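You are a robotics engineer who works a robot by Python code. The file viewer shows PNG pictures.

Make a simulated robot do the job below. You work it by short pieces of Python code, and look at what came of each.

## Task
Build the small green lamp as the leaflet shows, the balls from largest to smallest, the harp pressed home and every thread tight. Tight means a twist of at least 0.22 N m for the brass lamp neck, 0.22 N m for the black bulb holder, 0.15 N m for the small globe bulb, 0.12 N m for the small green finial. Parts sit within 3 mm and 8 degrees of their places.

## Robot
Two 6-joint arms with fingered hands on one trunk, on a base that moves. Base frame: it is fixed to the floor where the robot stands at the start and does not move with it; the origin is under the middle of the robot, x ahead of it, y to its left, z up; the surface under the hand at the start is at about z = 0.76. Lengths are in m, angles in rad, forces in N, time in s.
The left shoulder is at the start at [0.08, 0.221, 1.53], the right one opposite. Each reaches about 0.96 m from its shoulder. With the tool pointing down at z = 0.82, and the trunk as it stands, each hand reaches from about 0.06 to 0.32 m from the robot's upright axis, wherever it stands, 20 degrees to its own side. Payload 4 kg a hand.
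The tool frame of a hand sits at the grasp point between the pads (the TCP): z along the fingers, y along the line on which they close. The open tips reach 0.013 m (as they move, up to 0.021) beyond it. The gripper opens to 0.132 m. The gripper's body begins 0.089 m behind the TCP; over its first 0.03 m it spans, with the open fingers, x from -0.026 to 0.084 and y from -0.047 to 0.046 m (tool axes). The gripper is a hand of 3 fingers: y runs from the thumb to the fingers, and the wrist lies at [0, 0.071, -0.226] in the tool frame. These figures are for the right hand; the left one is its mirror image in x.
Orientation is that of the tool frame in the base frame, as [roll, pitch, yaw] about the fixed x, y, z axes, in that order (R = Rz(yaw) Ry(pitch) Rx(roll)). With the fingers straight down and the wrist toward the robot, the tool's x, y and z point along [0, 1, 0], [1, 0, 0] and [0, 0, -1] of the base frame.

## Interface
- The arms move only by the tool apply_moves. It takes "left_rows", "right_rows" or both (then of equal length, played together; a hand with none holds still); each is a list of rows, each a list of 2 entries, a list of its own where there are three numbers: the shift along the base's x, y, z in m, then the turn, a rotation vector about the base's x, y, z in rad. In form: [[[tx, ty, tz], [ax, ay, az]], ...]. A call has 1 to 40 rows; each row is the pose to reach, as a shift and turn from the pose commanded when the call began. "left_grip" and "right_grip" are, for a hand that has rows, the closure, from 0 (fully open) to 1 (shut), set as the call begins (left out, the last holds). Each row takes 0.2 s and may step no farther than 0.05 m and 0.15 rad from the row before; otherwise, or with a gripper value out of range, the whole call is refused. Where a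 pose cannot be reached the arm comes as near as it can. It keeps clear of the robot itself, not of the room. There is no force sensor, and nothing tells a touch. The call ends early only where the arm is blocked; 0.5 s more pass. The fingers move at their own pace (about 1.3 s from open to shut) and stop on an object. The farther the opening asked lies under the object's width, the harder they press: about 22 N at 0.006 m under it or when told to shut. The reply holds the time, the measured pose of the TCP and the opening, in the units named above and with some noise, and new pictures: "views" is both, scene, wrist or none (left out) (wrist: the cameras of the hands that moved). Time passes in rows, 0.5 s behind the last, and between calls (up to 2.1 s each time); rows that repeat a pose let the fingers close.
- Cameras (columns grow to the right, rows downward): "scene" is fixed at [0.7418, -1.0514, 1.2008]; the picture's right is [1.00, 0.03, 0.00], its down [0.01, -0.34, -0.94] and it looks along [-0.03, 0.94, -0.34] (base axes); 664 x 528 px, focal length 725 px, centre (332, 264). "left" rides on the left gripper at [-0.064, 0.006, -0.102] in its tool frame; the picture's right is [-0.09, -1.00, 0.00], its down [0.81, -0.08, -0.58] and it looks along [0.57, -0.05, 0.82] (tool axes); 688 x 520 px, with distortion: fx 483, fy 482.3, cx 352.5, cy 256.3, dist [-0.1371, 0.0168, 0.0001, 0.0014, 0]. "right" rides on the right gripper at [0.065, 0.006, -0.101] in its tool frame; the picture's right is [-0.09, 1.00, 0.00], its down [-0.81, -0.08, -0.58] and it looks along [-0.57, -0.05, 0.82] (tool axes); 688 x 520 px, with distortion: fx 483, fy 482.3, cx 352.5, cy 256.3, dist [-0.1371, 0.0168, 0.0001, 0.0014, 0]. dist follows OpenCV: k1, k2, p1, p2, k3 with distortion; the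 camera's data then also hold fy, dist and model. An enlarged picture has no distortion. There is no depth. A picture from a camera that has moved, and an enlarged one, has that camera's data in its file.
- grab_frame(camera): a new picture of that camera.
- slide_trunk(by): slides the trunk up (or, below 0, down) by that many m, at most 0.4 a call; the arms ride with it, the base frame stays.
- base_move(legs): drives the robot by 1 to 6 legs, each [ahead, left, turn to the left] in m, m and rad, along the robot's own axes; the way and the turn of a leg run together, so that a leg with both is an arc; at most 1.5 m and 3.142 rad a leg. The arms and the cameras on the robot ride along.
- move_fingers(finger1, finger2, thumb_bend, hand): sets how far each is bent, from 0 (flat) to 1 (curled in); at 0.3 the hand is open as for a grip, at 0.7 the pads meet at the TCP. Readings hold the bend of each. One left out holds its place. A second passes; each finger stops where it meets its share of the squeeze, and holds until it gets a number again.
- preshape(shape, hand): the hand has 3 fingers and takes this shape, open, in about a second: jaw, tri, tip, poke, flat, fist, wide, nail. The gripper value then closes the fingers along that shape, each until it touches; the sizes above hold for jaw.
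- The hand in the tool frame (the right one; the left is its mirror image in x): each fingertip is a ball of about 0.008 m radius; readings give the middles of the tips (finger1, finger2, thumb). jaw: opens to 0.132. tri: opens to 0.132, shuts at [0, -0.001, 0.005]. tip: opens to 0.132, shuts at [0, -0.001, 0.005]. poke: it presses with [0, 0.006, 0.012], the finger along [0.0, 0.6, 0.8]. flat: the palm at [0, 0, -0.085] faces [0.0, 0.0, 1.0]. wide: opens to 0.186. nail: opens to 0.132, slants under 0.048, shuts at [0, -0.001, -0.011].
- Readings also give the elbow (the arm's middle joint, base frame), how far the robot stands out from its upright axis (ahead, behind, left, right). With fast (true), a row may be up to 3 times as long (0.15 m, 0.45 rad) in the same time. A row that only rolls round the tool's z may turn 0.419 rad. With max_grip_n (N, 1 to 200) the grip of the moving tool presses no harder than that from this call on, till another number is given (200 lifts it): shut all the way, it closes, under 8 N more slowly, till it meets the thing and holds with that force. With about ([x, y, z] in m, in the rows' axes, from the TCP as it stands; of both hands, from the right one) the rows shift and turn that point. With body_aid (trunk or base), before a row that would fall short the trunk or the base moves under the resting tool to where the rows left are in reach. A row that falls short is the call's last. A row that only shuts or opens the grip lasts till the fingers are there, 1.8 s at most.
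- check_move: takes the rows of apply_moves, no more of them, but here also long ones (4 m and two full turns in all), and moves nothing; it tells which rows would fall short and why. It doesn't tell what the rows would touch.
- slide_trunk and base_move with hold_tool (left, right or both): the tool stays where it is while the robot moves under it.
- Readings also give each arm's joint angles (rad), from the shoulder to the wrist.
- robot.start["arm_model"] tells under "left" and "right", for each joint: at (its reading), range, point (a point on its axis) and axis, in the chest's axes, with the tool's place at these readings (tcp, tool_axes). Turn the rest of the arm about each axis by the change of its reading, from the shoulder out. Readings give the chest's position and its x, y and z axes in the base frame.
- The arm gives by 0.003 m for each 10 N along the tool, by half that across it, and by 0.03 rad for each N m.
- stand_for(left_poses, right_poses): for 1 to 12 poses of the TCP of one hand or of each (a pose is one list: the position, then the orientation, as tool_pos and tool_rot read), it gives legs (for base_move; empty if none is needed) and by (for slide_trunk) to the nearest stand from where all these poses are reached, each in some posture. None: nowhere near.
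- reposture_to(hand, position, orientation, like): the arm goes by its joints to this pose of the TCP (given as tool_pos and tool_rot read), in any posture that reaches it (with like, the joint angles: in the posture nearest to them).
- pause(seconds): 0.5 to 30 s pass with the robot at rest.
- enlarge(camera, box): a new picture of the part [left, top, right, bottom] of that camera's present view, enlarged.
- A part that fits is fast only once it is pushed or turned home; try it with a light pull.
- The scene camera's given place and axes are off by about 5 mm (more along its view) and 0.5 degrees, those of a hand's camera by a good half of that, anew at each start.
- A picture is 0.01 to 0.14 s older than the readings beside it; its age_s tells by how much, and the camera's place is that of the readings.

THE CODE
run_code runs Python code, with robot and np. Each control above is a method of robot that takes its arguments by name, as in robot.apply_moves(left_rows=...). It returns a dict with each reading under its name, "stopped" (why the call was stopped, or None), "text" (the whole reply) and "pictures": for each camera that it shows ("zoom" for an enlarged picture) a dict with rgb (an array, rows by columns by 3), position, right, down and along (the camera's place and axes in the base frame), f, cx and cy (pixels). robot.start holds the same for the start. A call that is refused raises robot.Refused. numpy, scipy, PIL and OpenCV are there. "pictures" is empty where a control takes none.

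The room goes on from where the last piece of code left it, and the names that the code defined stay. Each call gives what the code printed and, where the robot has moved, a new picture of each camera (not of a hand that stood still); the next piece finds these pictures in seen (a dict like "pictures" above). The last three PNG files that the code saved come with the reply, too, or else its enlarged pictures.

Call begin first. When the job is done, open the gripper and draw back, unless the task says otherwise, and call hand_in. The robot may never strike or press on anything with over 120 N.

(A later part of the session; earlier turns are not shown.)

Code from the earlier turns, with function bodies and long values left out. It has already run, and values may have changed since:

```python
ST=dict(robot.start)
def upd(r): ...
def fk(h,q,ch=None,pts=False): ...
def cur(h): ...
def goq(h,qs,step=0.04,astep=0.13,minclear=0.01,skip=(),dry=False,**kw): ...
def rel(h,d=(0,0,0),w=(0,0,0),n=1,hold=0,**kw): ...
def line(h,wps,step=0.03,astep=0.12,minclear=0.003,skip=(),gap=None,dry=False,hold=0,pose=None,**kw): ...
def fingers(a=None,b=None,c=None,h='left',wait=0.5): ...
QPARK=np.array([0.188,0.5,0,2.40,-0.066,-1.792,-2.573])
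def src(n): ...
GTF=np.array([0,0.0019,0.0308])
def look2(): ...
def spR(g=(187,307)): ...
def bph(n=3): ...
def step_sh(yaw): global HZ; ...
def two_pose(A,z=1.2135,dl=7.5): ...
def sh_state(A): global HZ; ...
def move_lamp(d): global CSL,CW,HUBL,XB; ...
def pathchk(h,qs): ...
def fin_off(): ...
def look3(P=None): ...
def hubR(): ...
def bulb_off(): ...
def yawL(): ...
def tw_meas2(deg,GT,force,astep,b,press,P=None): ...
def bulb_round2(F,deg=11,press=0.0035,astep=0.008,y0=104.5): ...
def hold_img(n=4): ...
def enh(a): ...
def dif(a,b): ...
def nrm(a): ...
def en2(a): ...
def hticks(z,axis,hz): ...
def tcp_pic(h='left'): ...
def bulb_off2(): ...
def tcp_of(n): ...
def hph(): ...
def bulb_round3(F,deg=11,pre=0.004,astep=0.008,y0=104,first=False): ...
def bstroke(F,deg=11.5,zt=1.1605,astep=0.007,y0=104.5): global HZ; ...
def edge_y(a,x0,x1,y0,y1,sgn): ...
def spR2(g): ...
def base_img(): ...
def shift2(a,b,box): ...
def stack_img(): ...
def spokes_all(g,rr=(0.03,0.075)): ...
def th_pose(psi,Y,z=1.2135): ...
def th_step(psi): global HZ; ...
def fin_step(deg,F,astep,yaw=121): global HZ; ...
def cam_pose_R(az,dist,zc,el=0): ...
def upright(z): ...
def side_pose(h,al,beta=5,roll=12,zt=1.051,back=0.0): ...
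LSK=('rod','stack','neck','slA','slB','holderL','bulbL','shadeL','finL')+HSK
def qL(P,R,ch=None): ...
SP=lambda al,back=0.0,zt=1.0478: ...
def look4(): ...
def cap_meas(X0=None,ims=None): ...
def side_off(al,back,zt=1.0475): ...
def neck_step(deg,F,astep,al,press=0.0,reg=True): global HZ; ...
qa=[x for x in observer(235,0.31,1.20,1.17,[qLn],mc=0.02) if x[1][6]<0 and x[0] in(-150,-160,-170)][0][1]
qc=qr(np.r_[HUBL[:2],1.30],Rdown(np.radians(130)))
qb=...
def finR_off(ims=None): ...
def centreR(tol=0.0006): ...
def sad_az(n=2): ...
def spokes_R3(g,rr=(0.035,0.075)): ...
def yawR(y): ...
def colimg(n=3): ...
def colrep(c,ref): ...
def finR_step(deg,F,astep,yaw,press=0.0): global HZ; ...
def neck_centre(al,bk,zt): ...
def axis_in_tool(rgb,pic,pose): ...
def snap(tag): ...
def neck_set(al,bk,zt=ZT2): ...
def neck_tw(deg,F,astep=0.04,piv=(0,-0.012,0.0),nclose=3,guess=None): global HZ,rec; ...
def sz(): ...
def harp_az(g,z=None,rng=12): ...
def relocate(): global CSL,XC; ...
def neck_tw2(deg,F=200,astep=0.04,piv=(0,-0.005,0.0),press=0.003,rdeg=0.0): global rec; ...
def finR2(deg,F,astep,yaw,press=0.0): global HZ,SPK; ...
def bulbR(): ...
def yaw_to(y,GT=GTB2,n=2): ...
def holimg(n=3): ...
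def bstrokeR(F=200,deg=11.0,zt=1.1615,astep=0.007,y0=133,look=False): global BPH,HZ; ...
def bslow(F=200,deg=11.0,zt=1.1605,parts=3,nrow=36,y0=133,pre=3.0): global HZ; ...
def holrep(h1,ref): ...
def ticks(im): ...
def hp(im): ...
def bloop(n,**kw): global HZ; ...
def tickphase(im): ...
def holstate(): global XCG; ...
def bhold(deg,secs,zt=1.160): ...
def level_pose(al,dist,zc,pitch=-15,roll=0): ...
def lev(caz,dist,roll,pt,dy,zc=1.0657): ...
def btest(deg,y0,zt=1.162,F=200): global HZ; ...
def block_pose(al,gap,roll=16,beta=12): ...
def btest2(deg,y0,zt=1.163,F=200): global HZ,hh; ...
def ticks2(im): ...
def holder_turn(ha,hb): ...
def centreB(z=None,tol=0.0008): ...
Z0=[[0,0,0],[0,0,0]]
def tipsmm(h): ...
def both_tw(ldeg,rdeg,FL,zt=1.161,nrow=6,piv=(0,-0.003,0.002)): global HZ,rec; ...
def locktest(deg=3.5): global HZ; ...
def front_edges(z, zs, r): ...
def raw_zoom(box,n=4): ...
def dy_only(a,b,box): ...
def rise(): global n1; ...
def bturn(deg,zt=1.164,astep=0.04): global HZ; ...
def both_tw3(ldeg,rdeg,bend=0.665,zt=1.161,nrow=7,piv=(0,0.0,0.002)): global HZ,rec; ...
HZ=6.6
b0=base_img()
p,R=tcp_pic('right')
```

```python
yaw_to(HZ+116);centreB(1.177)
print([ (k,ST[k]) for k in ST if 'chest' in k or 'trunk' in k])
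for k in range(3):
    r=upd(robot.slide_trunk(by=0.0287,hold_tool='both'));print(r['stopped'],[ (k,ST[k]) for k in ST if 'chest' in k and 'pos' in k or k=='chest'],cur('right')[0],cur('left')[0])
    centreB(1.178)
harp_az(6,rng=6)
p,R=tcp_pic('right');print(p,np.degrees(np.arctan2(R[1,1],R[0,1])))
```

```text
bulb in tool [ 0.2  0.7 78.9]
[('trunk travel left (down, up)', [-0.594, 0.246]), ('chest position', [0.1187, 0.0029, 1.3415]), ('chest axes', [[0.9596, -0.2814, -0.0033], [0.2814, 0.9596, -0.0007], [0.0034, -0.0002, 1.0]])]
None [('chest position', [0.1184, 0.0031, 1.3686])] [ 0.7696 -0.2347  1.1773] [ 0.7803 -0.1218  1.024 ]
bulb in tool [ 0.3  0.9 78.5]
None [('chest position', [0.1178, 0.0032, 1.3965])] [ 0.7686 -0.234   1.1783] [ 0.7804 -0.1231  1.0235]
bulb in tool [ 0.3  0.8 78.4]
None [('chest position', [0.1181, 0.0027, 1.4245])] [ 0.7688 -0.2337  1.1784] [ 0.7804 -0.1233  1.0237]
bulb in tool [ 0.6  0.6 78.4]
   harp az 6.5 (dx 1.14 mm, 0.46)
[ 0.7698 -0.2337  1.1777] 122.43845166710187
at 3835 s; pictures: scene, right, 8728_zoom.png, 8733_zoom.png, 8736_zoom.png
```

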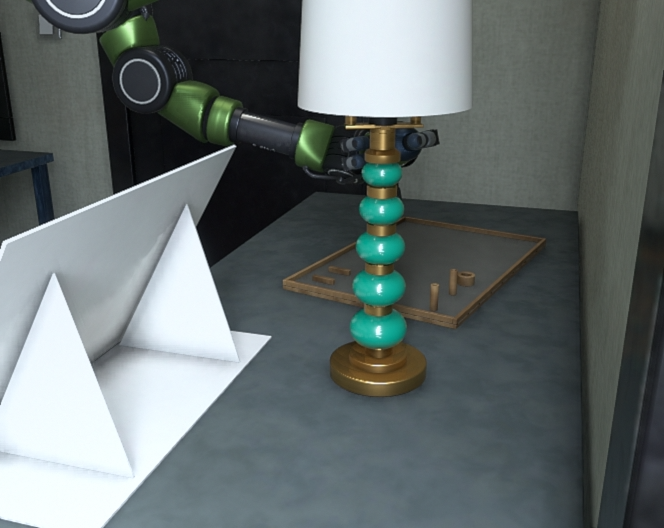

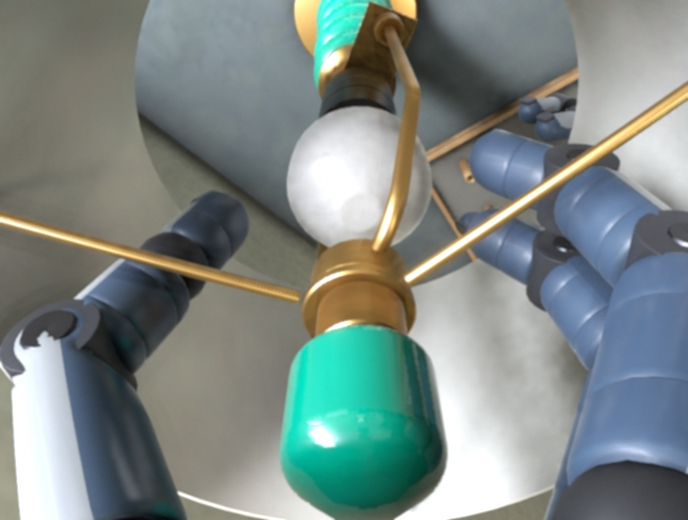

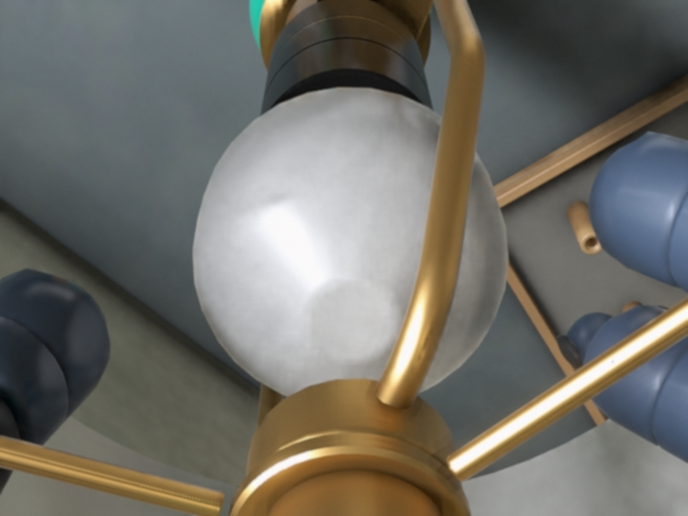

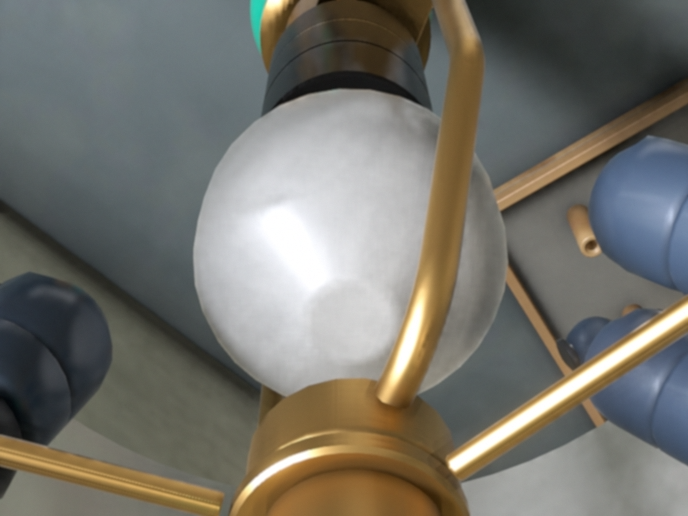

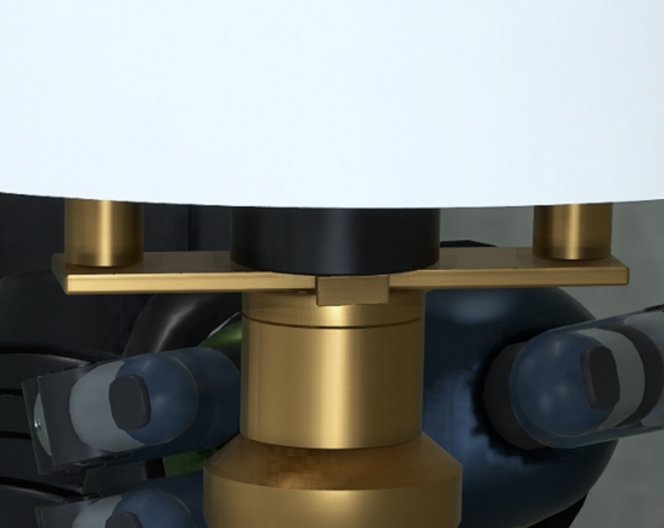

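```python
p,R=tcp_pic('right')
rel('right',[0,0,0.03],n=6,hold=1);print(tcp_pic('right')[0]);harp_az(6,rng=6)
try: finR_off()
except Exception as e: print(e)
```

```text
[ 0.7695 -0.233   1.2068]
   harp az 6.6 (dx 1.14 mm, 0.47)
finial [ 0.768  -0.233   1.2107] in tool [-0.1  0.5 -3.2] [0.92]
at 3837 s; pictures: scene, right, 8743_zoom.png, 8745_zoom.png
```

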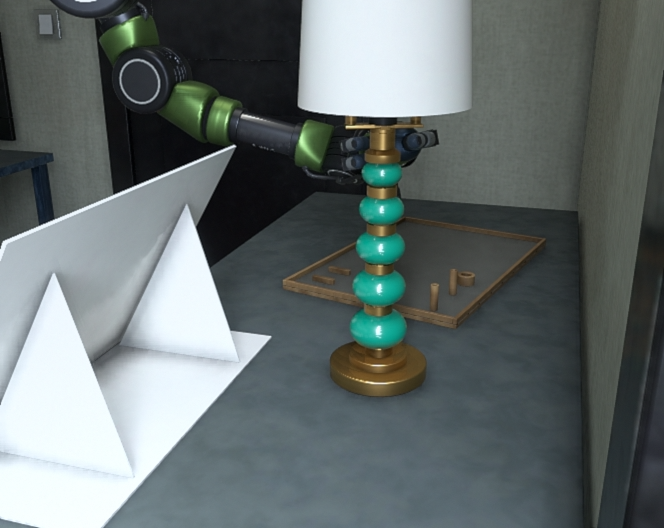

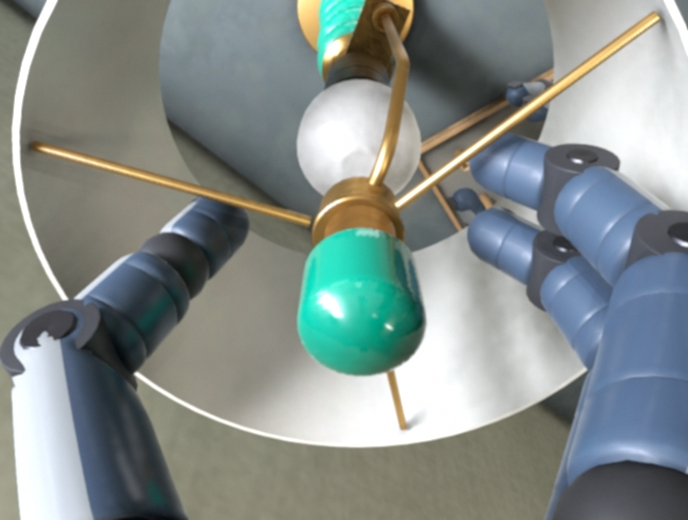

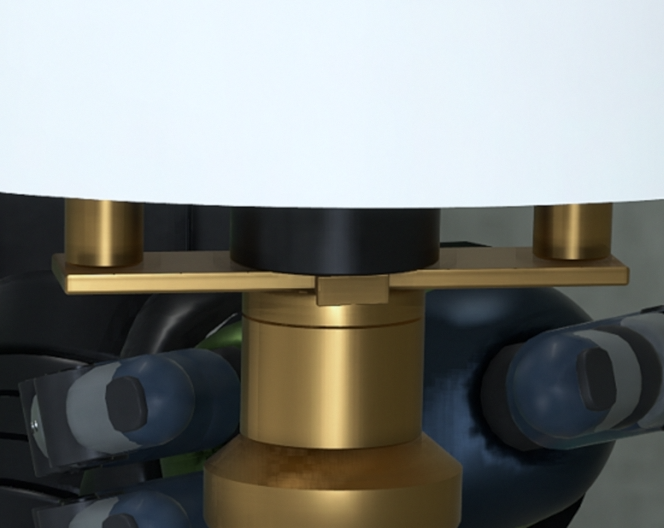

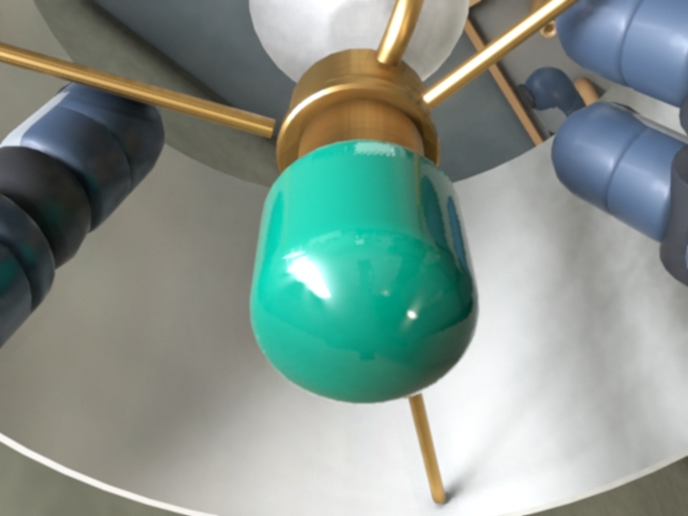

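```python
p,R=tcp_pic('right')
rel('right',[0,0,1.241-p[2]],n=6,hold=1);print(tcp_pic('right')[0],GTF)
fingers(0.58,0.58,0.58,h='right');centreR()
SPK=spokes_R3(HZ+33);HZ=harp_az(6,rng=5);print(SPK,HZ,SPK-HZ)
```

```text
[ 0.7677 -0.234   1.2398] [0.     0.0019 0.0308]
tips [[11.9, 29.7, 6.7], [-12.0, 30.0, 5.1], [-0.2, -31.3, 4.4]] [0.57, 0.57, 0.57]
finial [ 0.7682 -0.2337  1.2105] in tool [-1.2 -0.2 31.2] [0.98]
finial [ 0.7691 -0.2334  1.2111] in tool [ 0.2  1.3 31.3] [0.99]
finial [ 0.7693 -0.234   1.2115] in tool [ 0.2  2.4 30.7] [1.0]
   spokes R [37.8, 38.3, 40.0] 0.76
   harp az 6.6 (dx 1.14 mm, 0.46)
38.699999999999996 6.600000000000005 32.099999999999994
at 3841 s; pictures: scene, right, 8759_zoom.png, 8762_zoom.png, 8765_zoom.png
```

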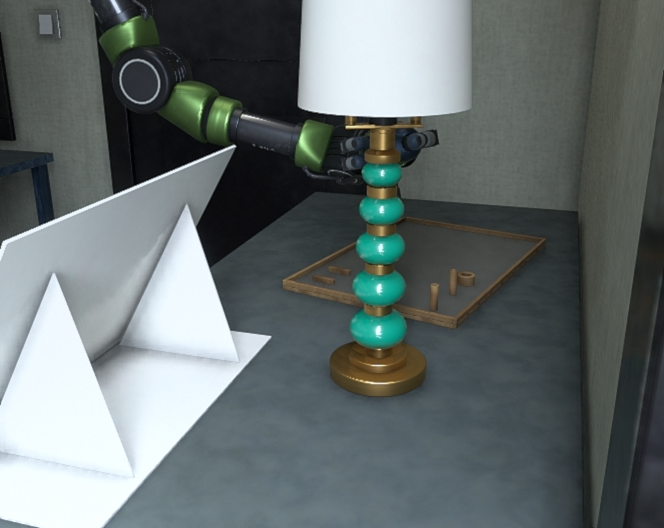

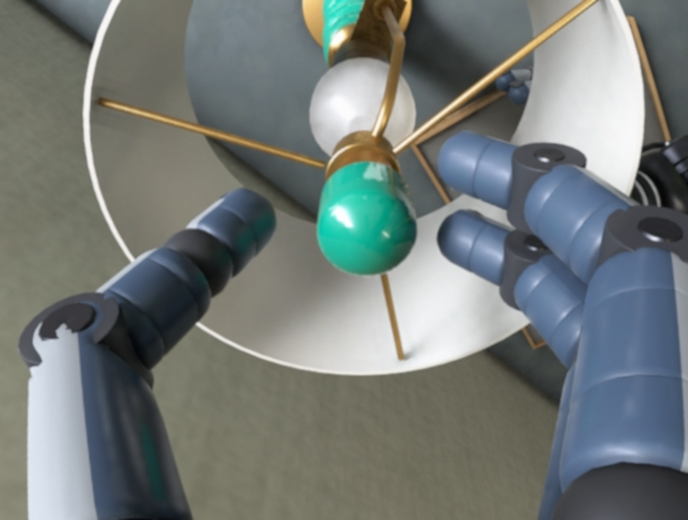

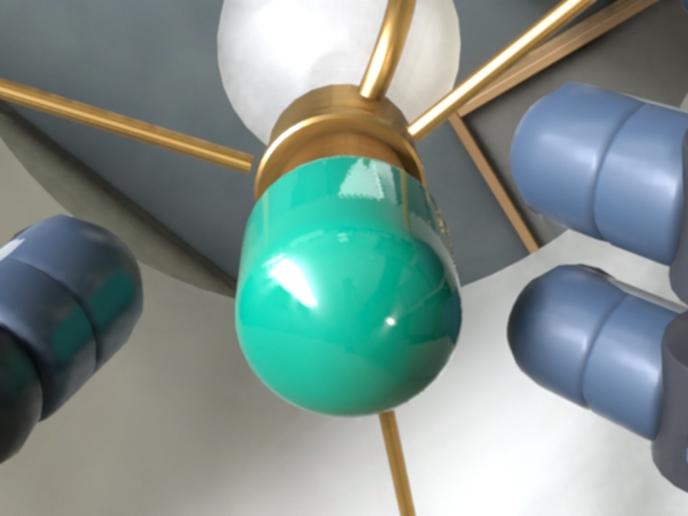

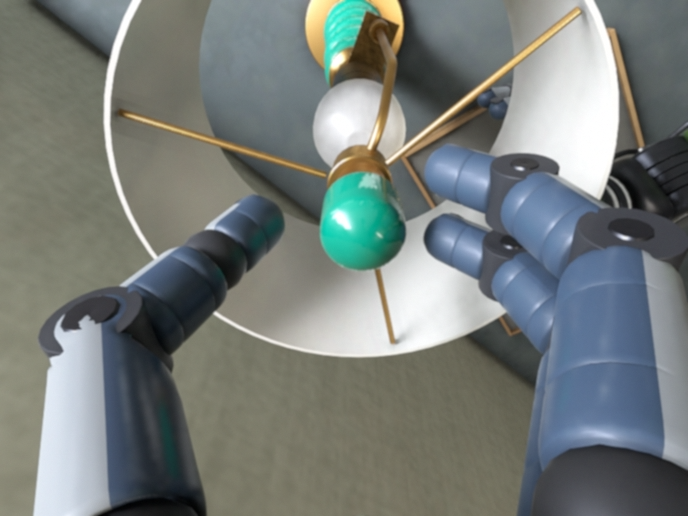

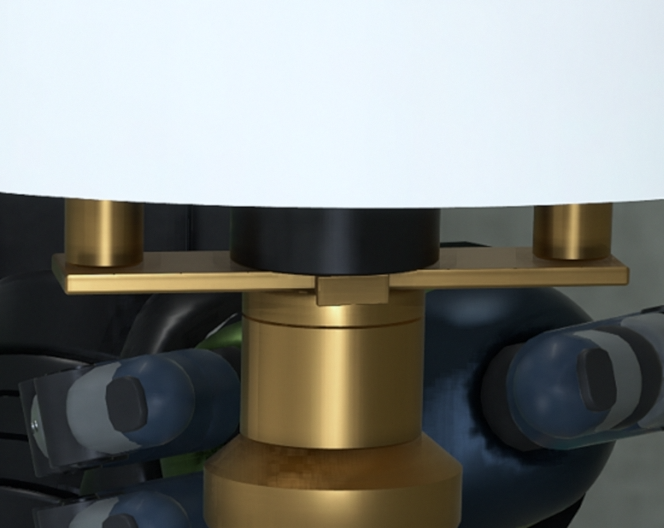

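```python
finR2(20,200,0.015,144,press=0.003)
```

```text
finial [ 0.7699 -0.2344  1.2114] in tool [-0.6  1.7 30.5] [0.94]
finial [ 0.769  -0.2336  1.212 ] in tool [-0.1  2.4 30.6] [0.93]
spring [-0.0016  0.0009 -0.0057] later [-0.0011  0.0007 -0.0045] -> 0.19 / 0.15 Nm gap 0.0172
   spokes R [37.1, 37.5, 39.5] 0.66
   harp az 6.3 (dx 1.14 mm, 0.46)
   => T 0.19 shade CW 0.7 spokes 38.0 rel 31.7 base px [-0.09 -0.03]
at 3852 s; pictures: scene, 8795_zoom.png, 8797_zoom.png, 8799_zoom.png
```

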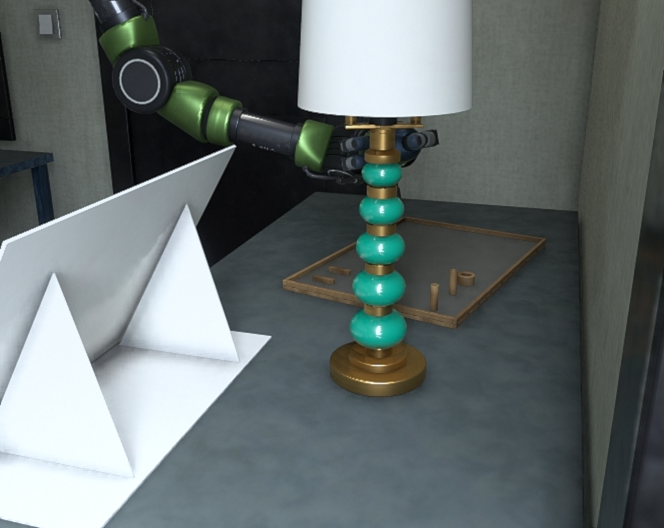

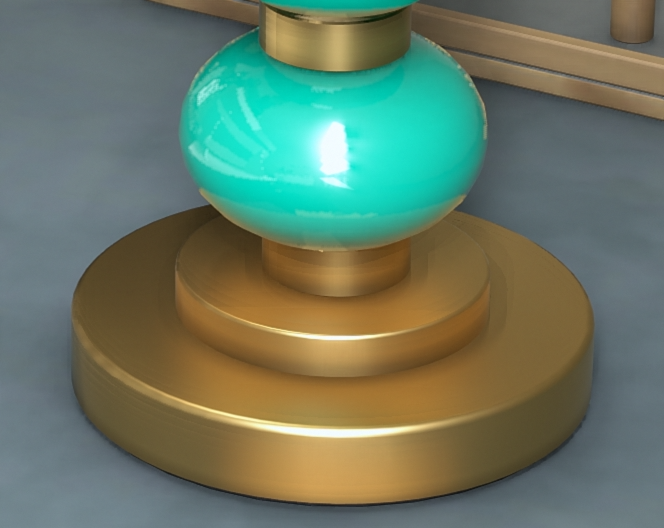

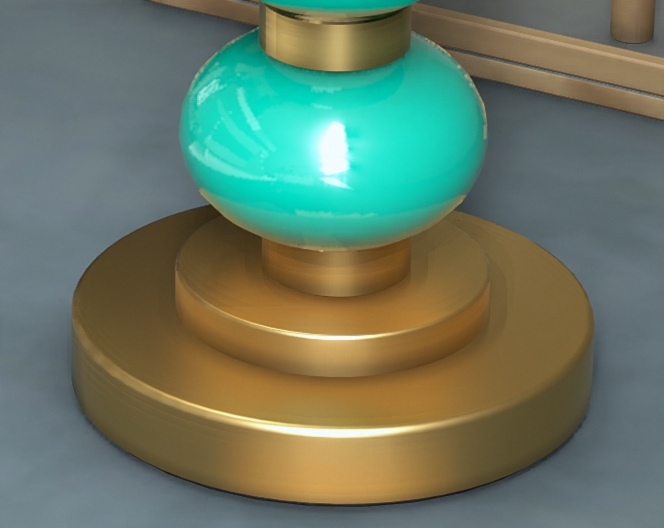

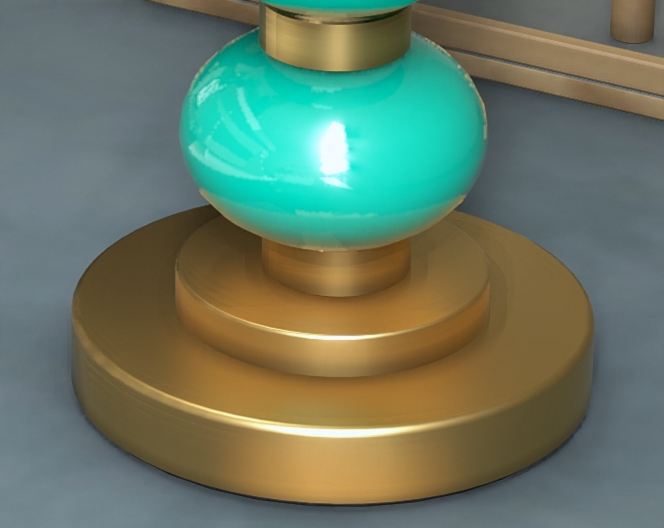

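```python
finR2(26,200,0.015,148,press=0.003)
finR2(26,200,0.015,148,press=0.003)
```

```text
finial [ 0.77   -0.2332  1.2107] in tool [ 0.3  1.7 31.9] [0.94]
spring [-0.0005  0.0026 -0.0113] later [-0.0004  0.0023 -0.01  ] -> 0.38 / 0.33 Nm gap 0.0192
   spokes R [36.8, 37.4, 38.7] 0.86
   harp az 6.4 (dx 1.14 mm, 0.46)
   => T 0.38 shade CW 0.4 spokes 37.6 rel 31.2 base px [-0.07 -0.01]
finial [ 0.7698 -0.2333  1.2101] in tool [-0.1  2.6 32. ] [0.98]
finial [ 0.7698 -0.2338  1.2105] in tool [ 0.2  2.1 31.3] [0.99]
spring [ 0.001   0.0016 -0.0077] later [-0.0016  0.0006 -0.0061] -> 0.26 / 0.20 Nm gap 0.0175
   spokes R [36.3, 36.6, 39.2] 0.64
   harp az 6.3 (dx 0.99 mm, 0.46)
   => T 0.26 shade CW 0.3 spokes 37.4 rel 31.1 base px [-0.62 -0.63]
at 3876 s; pictures: scene, 8859_zoom.png, 8861_zoom.png, 8863_zoom.png
```

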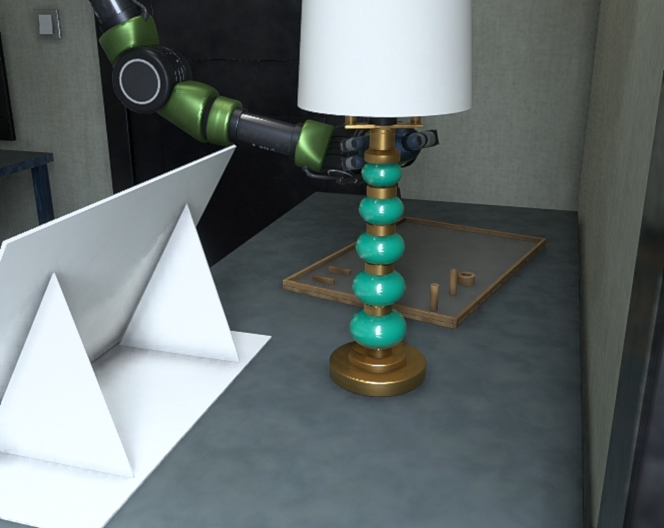

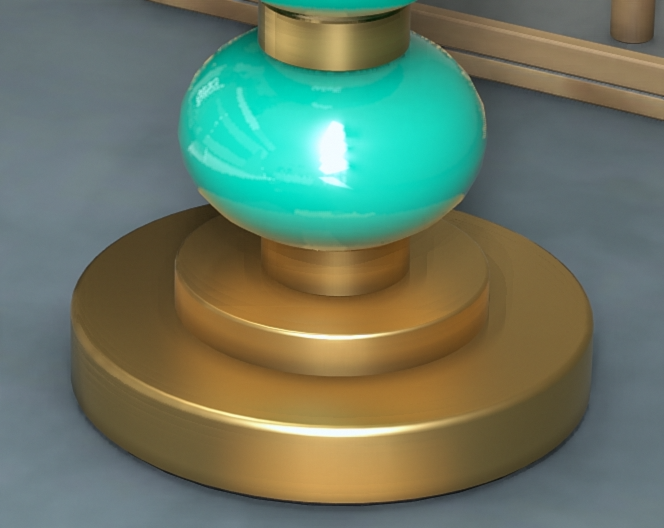

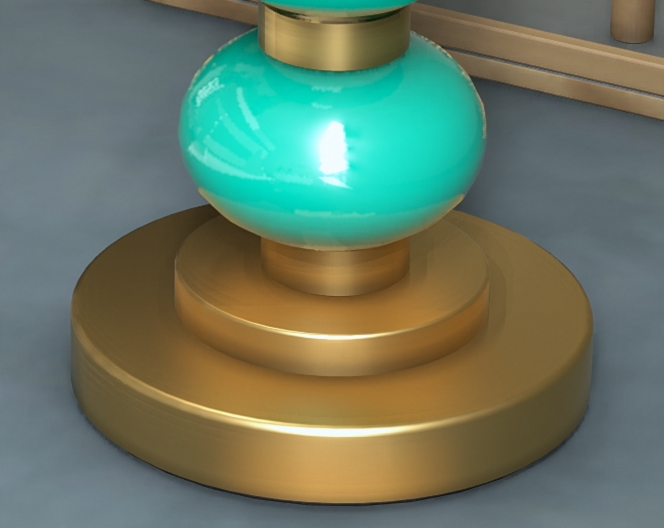

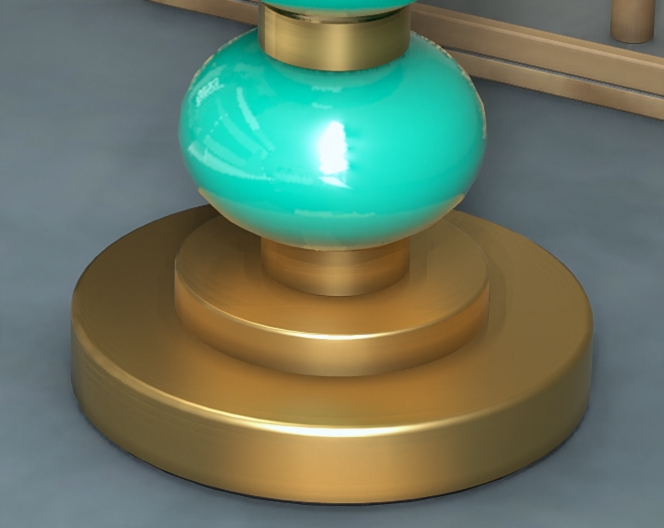

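```python
finR2(21,200,0.013,146,press=0.003)
print(ST['right_fingertips'])
```

```text
finial [ 0.7699 -0.2344  1.211 ] in tool [ 0.8  1.6 30.9] [0.9]
finial [ 0.7696 -0.2334  1.2111] in tool [ 0.7  2.5 30.1] [0.92]
finial [ 0.7693 -0.2338  1.2111] in tool [ 0.3  2.1 30.5] [0.88]
spring [-0.002  -0.0013 -0.0086] later [-0.0019 -0.0009 -0.0056] -> 0.29 / 0.19 Nm gap 0.0188
   spokes R [36.3, 36.7, 38.5] 0.78
   harp az 6.3 (dx 0.99 mm, 0.46)
   => T 0.29 shade CW 0.2 spokes 37.2 rel 30.9 base px [-0.02 -0.01]
[[0.0123, 0.0288, 0.0048], [-0.0119, 0.0307, 0.0054], [0.0005, -0.0301, 0.0042]]
at 3889 s; pictures: scene, 8896_zoom.png, 8898_zoom.png, 8900_zoom.png
```

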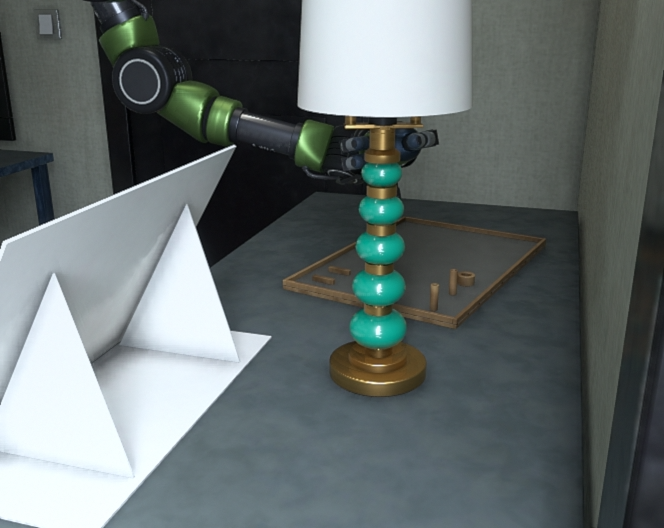

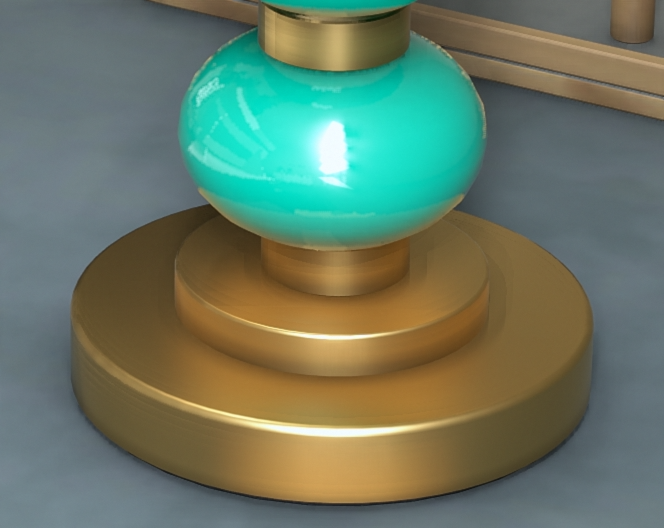

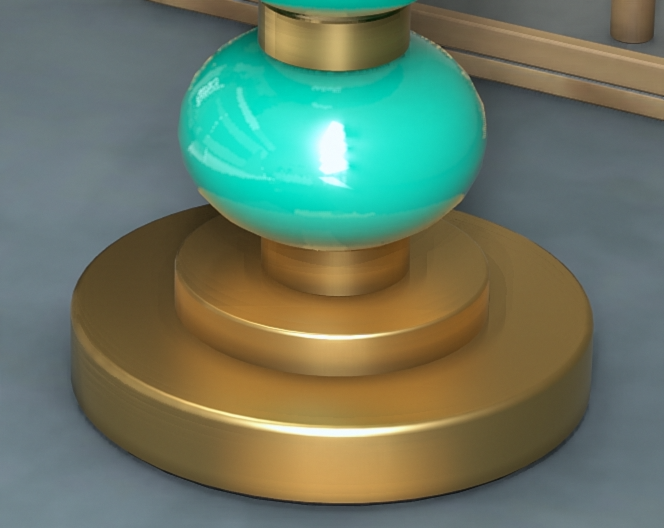

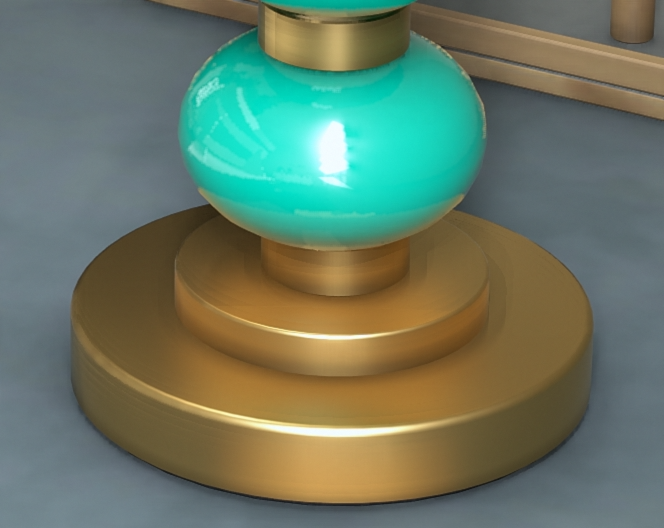

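```python
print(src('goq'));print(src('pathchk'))
line('right',[(cur('right')[0]+[0,0,0.075],cur('right')[1])],step=0.012,skip=LSK,hold=1,dry=True)
print(ST['right_joint angles'],qa,qb,qc,QPARK)
```

```text
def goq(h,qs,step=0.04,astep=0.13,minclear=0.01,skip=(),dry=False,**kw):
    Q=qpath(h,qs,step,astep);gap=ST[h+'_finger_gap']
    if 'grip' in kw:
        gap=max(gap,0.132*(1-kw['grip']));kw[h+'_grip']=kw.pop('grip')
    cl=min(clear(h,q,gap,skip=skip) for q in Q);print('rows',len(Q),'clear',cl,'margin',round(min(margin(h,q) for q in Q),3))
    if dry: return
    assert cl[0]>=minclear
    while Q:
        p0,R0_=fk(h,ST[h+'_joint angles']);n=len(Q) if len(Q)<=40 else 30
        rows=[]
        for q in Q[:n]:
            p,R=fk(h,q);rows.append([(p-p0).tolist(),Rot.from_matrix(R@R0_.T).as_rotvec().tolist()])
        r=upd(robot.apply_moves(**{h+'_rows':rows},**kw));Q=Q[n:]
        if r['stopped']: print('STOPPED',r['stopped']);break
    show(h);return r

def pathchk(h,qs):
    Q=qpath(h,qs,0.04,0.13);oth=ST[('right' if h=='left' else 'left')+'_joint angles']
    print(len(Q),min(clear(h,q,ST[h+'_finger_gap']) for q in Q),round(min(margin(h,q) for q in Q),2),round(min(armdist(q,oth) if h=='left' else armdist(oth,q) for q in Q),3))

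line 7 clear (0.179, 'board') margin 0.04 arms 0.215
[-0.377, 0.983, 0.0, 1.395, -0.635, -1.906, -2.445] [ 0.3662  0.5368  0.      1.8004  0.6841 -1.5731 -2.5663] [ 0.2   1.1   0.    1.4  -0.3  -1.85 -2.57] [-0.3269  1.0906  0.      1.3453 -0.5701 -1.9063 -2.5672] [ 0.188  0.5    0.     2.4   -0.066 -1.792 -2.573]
at 3889 s; pictures: none, as the robot has not moved
```

```python
line('right',[(cur('right')[0]+[0,0,0.075],cur('right')[1])],step=0.012,skip=LSK,hold=1)
print(cur('right')[0],ST['right_joint angles'],ST['chest position'])
print(spokes_R3(37),harp_az(6,rng=5))
pathchk('right',[qc,qb,qa]);pathchk('right',[qc]);pathchk('right',[qc,qb,qa,QPARK])
for q in (qc,qb,qa,QPARK): print(fk('right',q)[0])
```

```text
line 7 clear (0.179, 'board') margin 0.04 arms 0.215
[ 0.7688 -0.2344  1.3175] [-0.377, 1.131, 0.0, 1.344, -0.658, -1.984, -2.51] [0.1181, 0.0028, 1.424]
   spokes R [36.2, 36.7, 38.6] 0.54
   harp az 6.3 (dx 0.99 mm, 0.46)
37.166666666666664 6.300000000000004
17 (0.031, 'finL') 0.1 0.263
1 (0.031, 'finL') 0.1 0.263
23 (0.031, 'finL') 0.1 0.263
[ 0.7726 -0.2595  1.295 ]
[ 0.7091 -0.5471  1.3161]
[ 0.6613 -0.4161  1.1791]
[ 0.5846 -0.4242  1.2701]
at 3891 s; pictures: scene, right, 8905_zoom.png, 8908_zoom.png
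```

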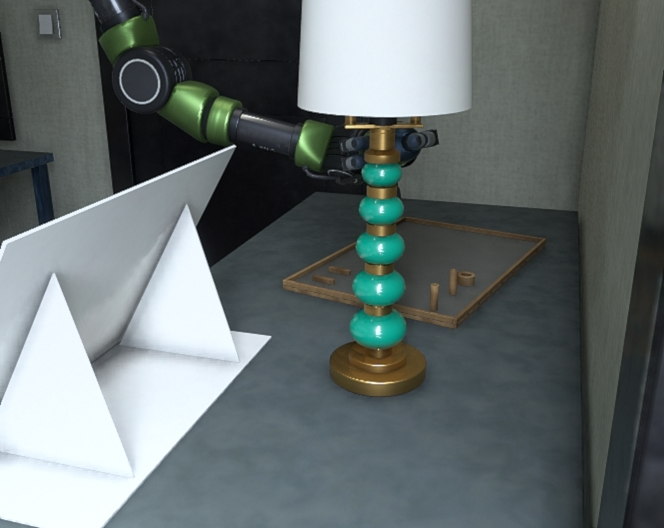

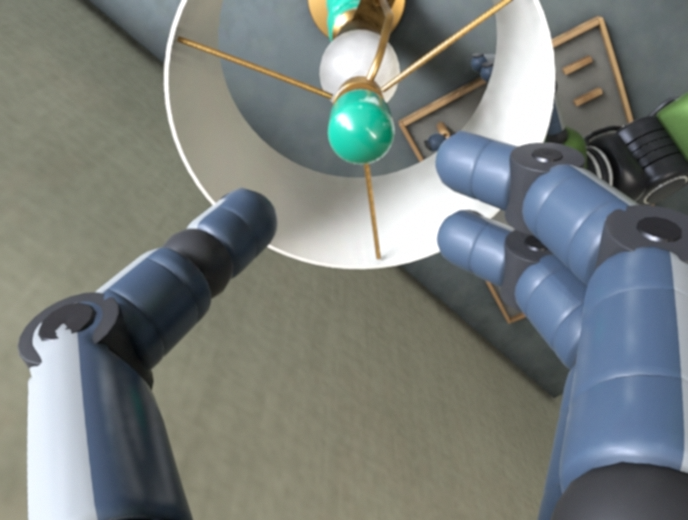

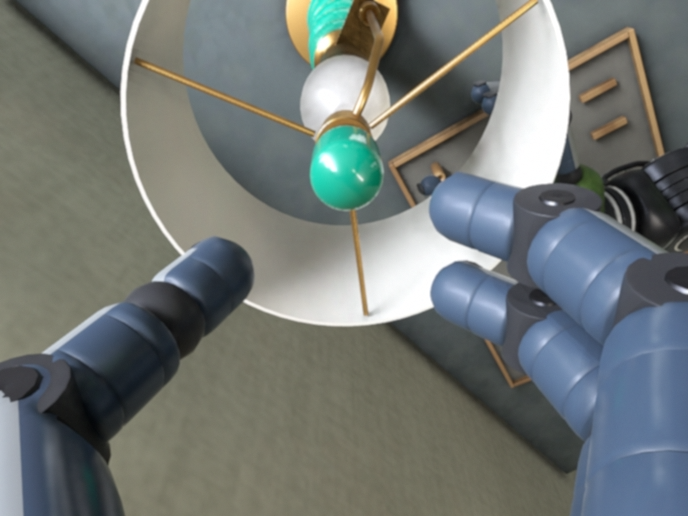

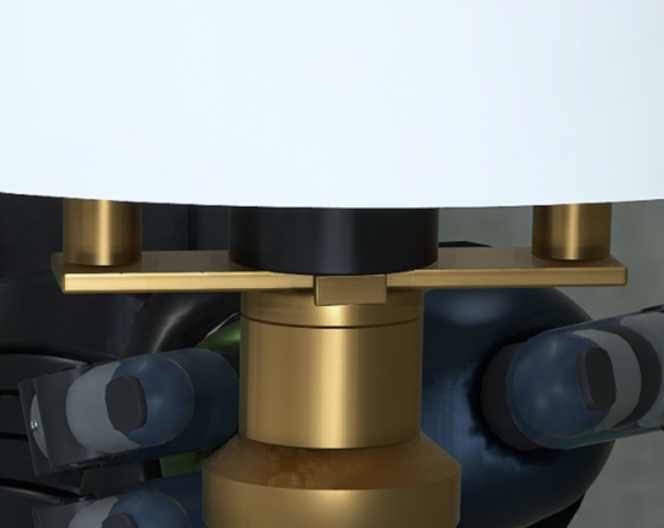

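```python
pathchk('right',[qb])
goq('right',[qb])
upd(robot.apply_moves(right_rows=[Z0]*4,right_grip=0.0))
print(harp_az(6,rng=5))
from PIL import Image
ims=[]
for box in ([250,30,480,204],[250,150,480,324]):
    z=robot.enlarge(camera='left',box=box)['pictures']['zoom'];ims.append(z['rgb'])
Image.fromarray(ims[0]).save('fin_a.png');Image.fromarray(ims[1]).save('fin_b.png')
```

```text
9 (0.053, 'finL') 0.04 0.286
rows 9 clear (0.053, 'finL') margin 0.038
right pos [ 0.7142 -0.5516  1.3106] rot [ 3.115  0.18  -2.739] gap 0.046 q [ 0.202  1.093  0.     1.407 -0.298 -1.847 -2.576] t 3893.7
   harp az 6.3 (dx 0.99 mm, 0.46)
6.300000000000004
at 3896 s; pictures: scene, right, fin_a.png, fin_b.png
```

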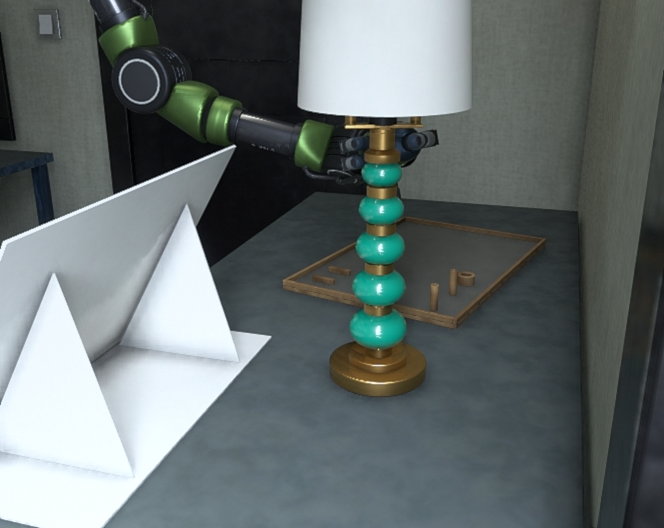

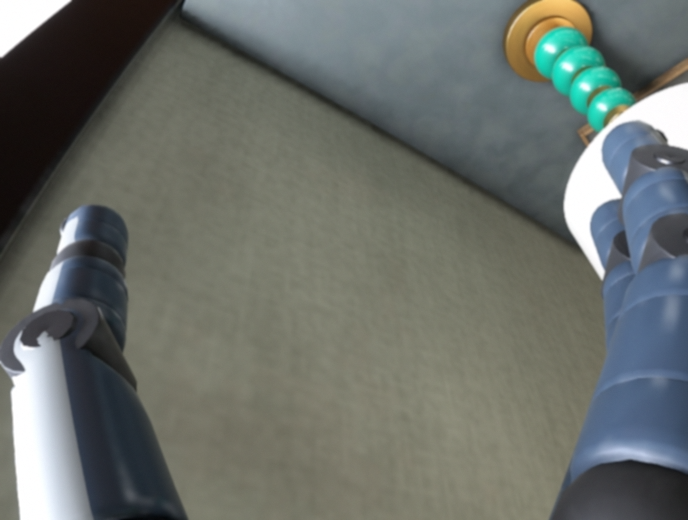

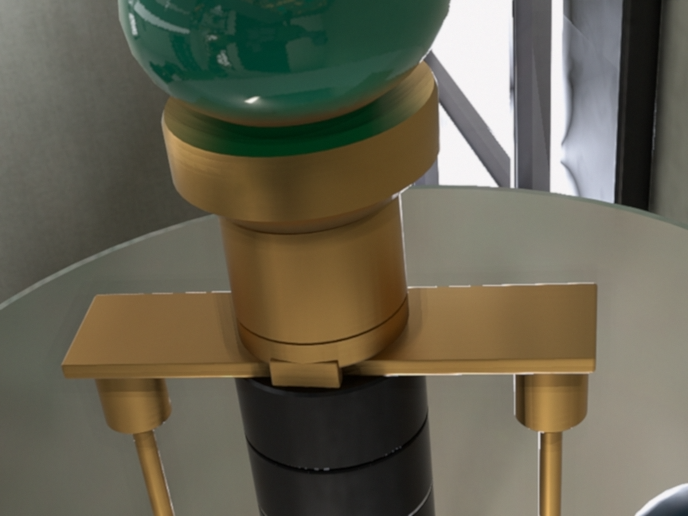

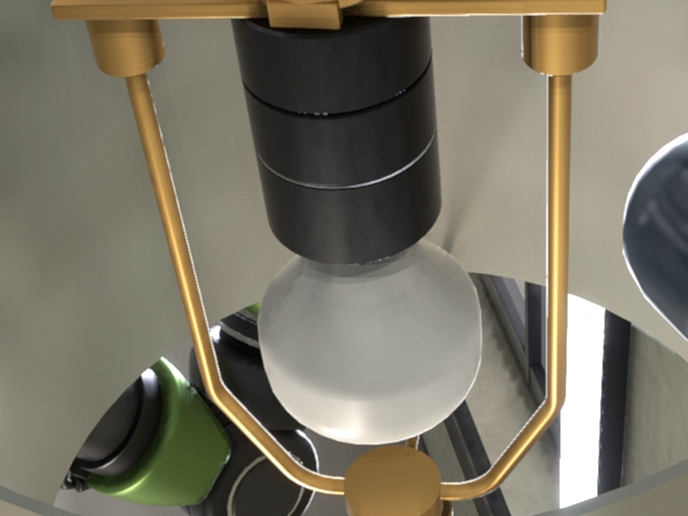

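```python
p,R=cur('left')
line('left',[(p+[-0.02,0.07,0.0],R),(p+[-0.06,0.16,0.01],R)],step=0.02,hold=1,dry=True)
line('left',[(p+[-0.02,0.07,0.0],R),(p+[-0.06,0.16,0.01],R)],step=0.02,hold=1)
upd(robot.apply_moves(left_rows=[Z0]*5,left_grip=0.0))
upd(robot.pause(seconds=3))
print(cur('left')[0],ST['left_finger_gap'],ST['right_finger_gap'],harp_az(6,rng=5))
z=robot.enlarge(camera='scene',box=[130,0,630,410])['pictures']['zoom'];Image.fromarray(z['rgb']).save('fin_c.png')
```

```text
line 9 clear (0.022, 'shadeL') margin 0.16 arms 0.312
line 9 clear (0.022, 'shadeL') margin 0.16 arms 0.312
   harp az 6.3 (dx 0.99 mm, 0.49)
[0.7211 0.0352 1.0358] 0.1319 0.1318 6.300000000000004
at 3903 s; pictures: scene, left, fin_c.png
```

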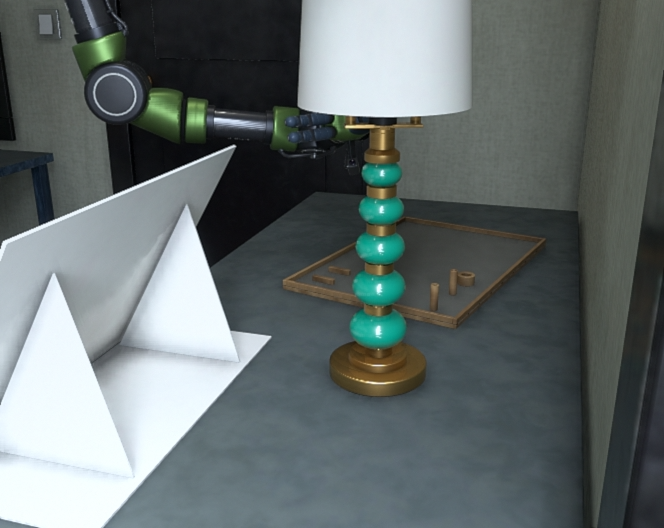

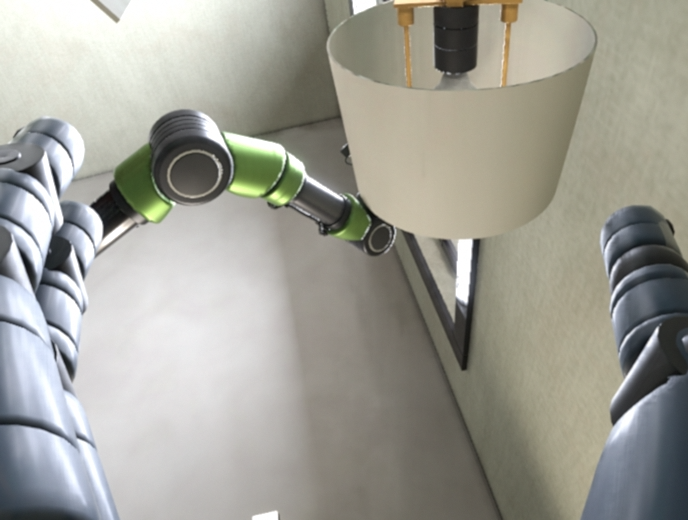

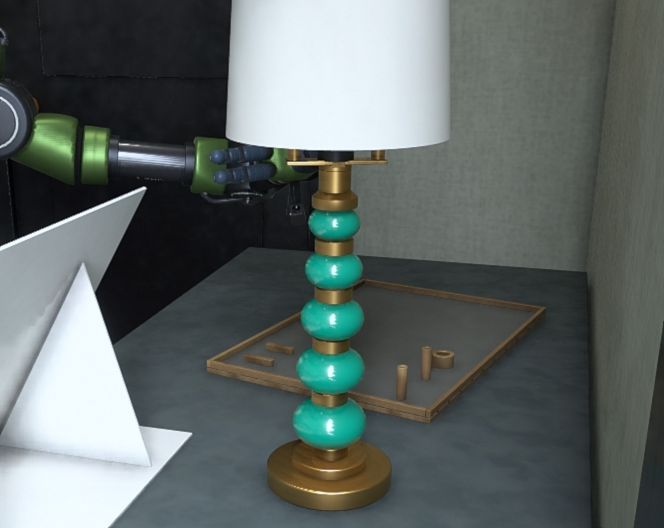

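Request:
hand_in()

```text
Handed in.
```

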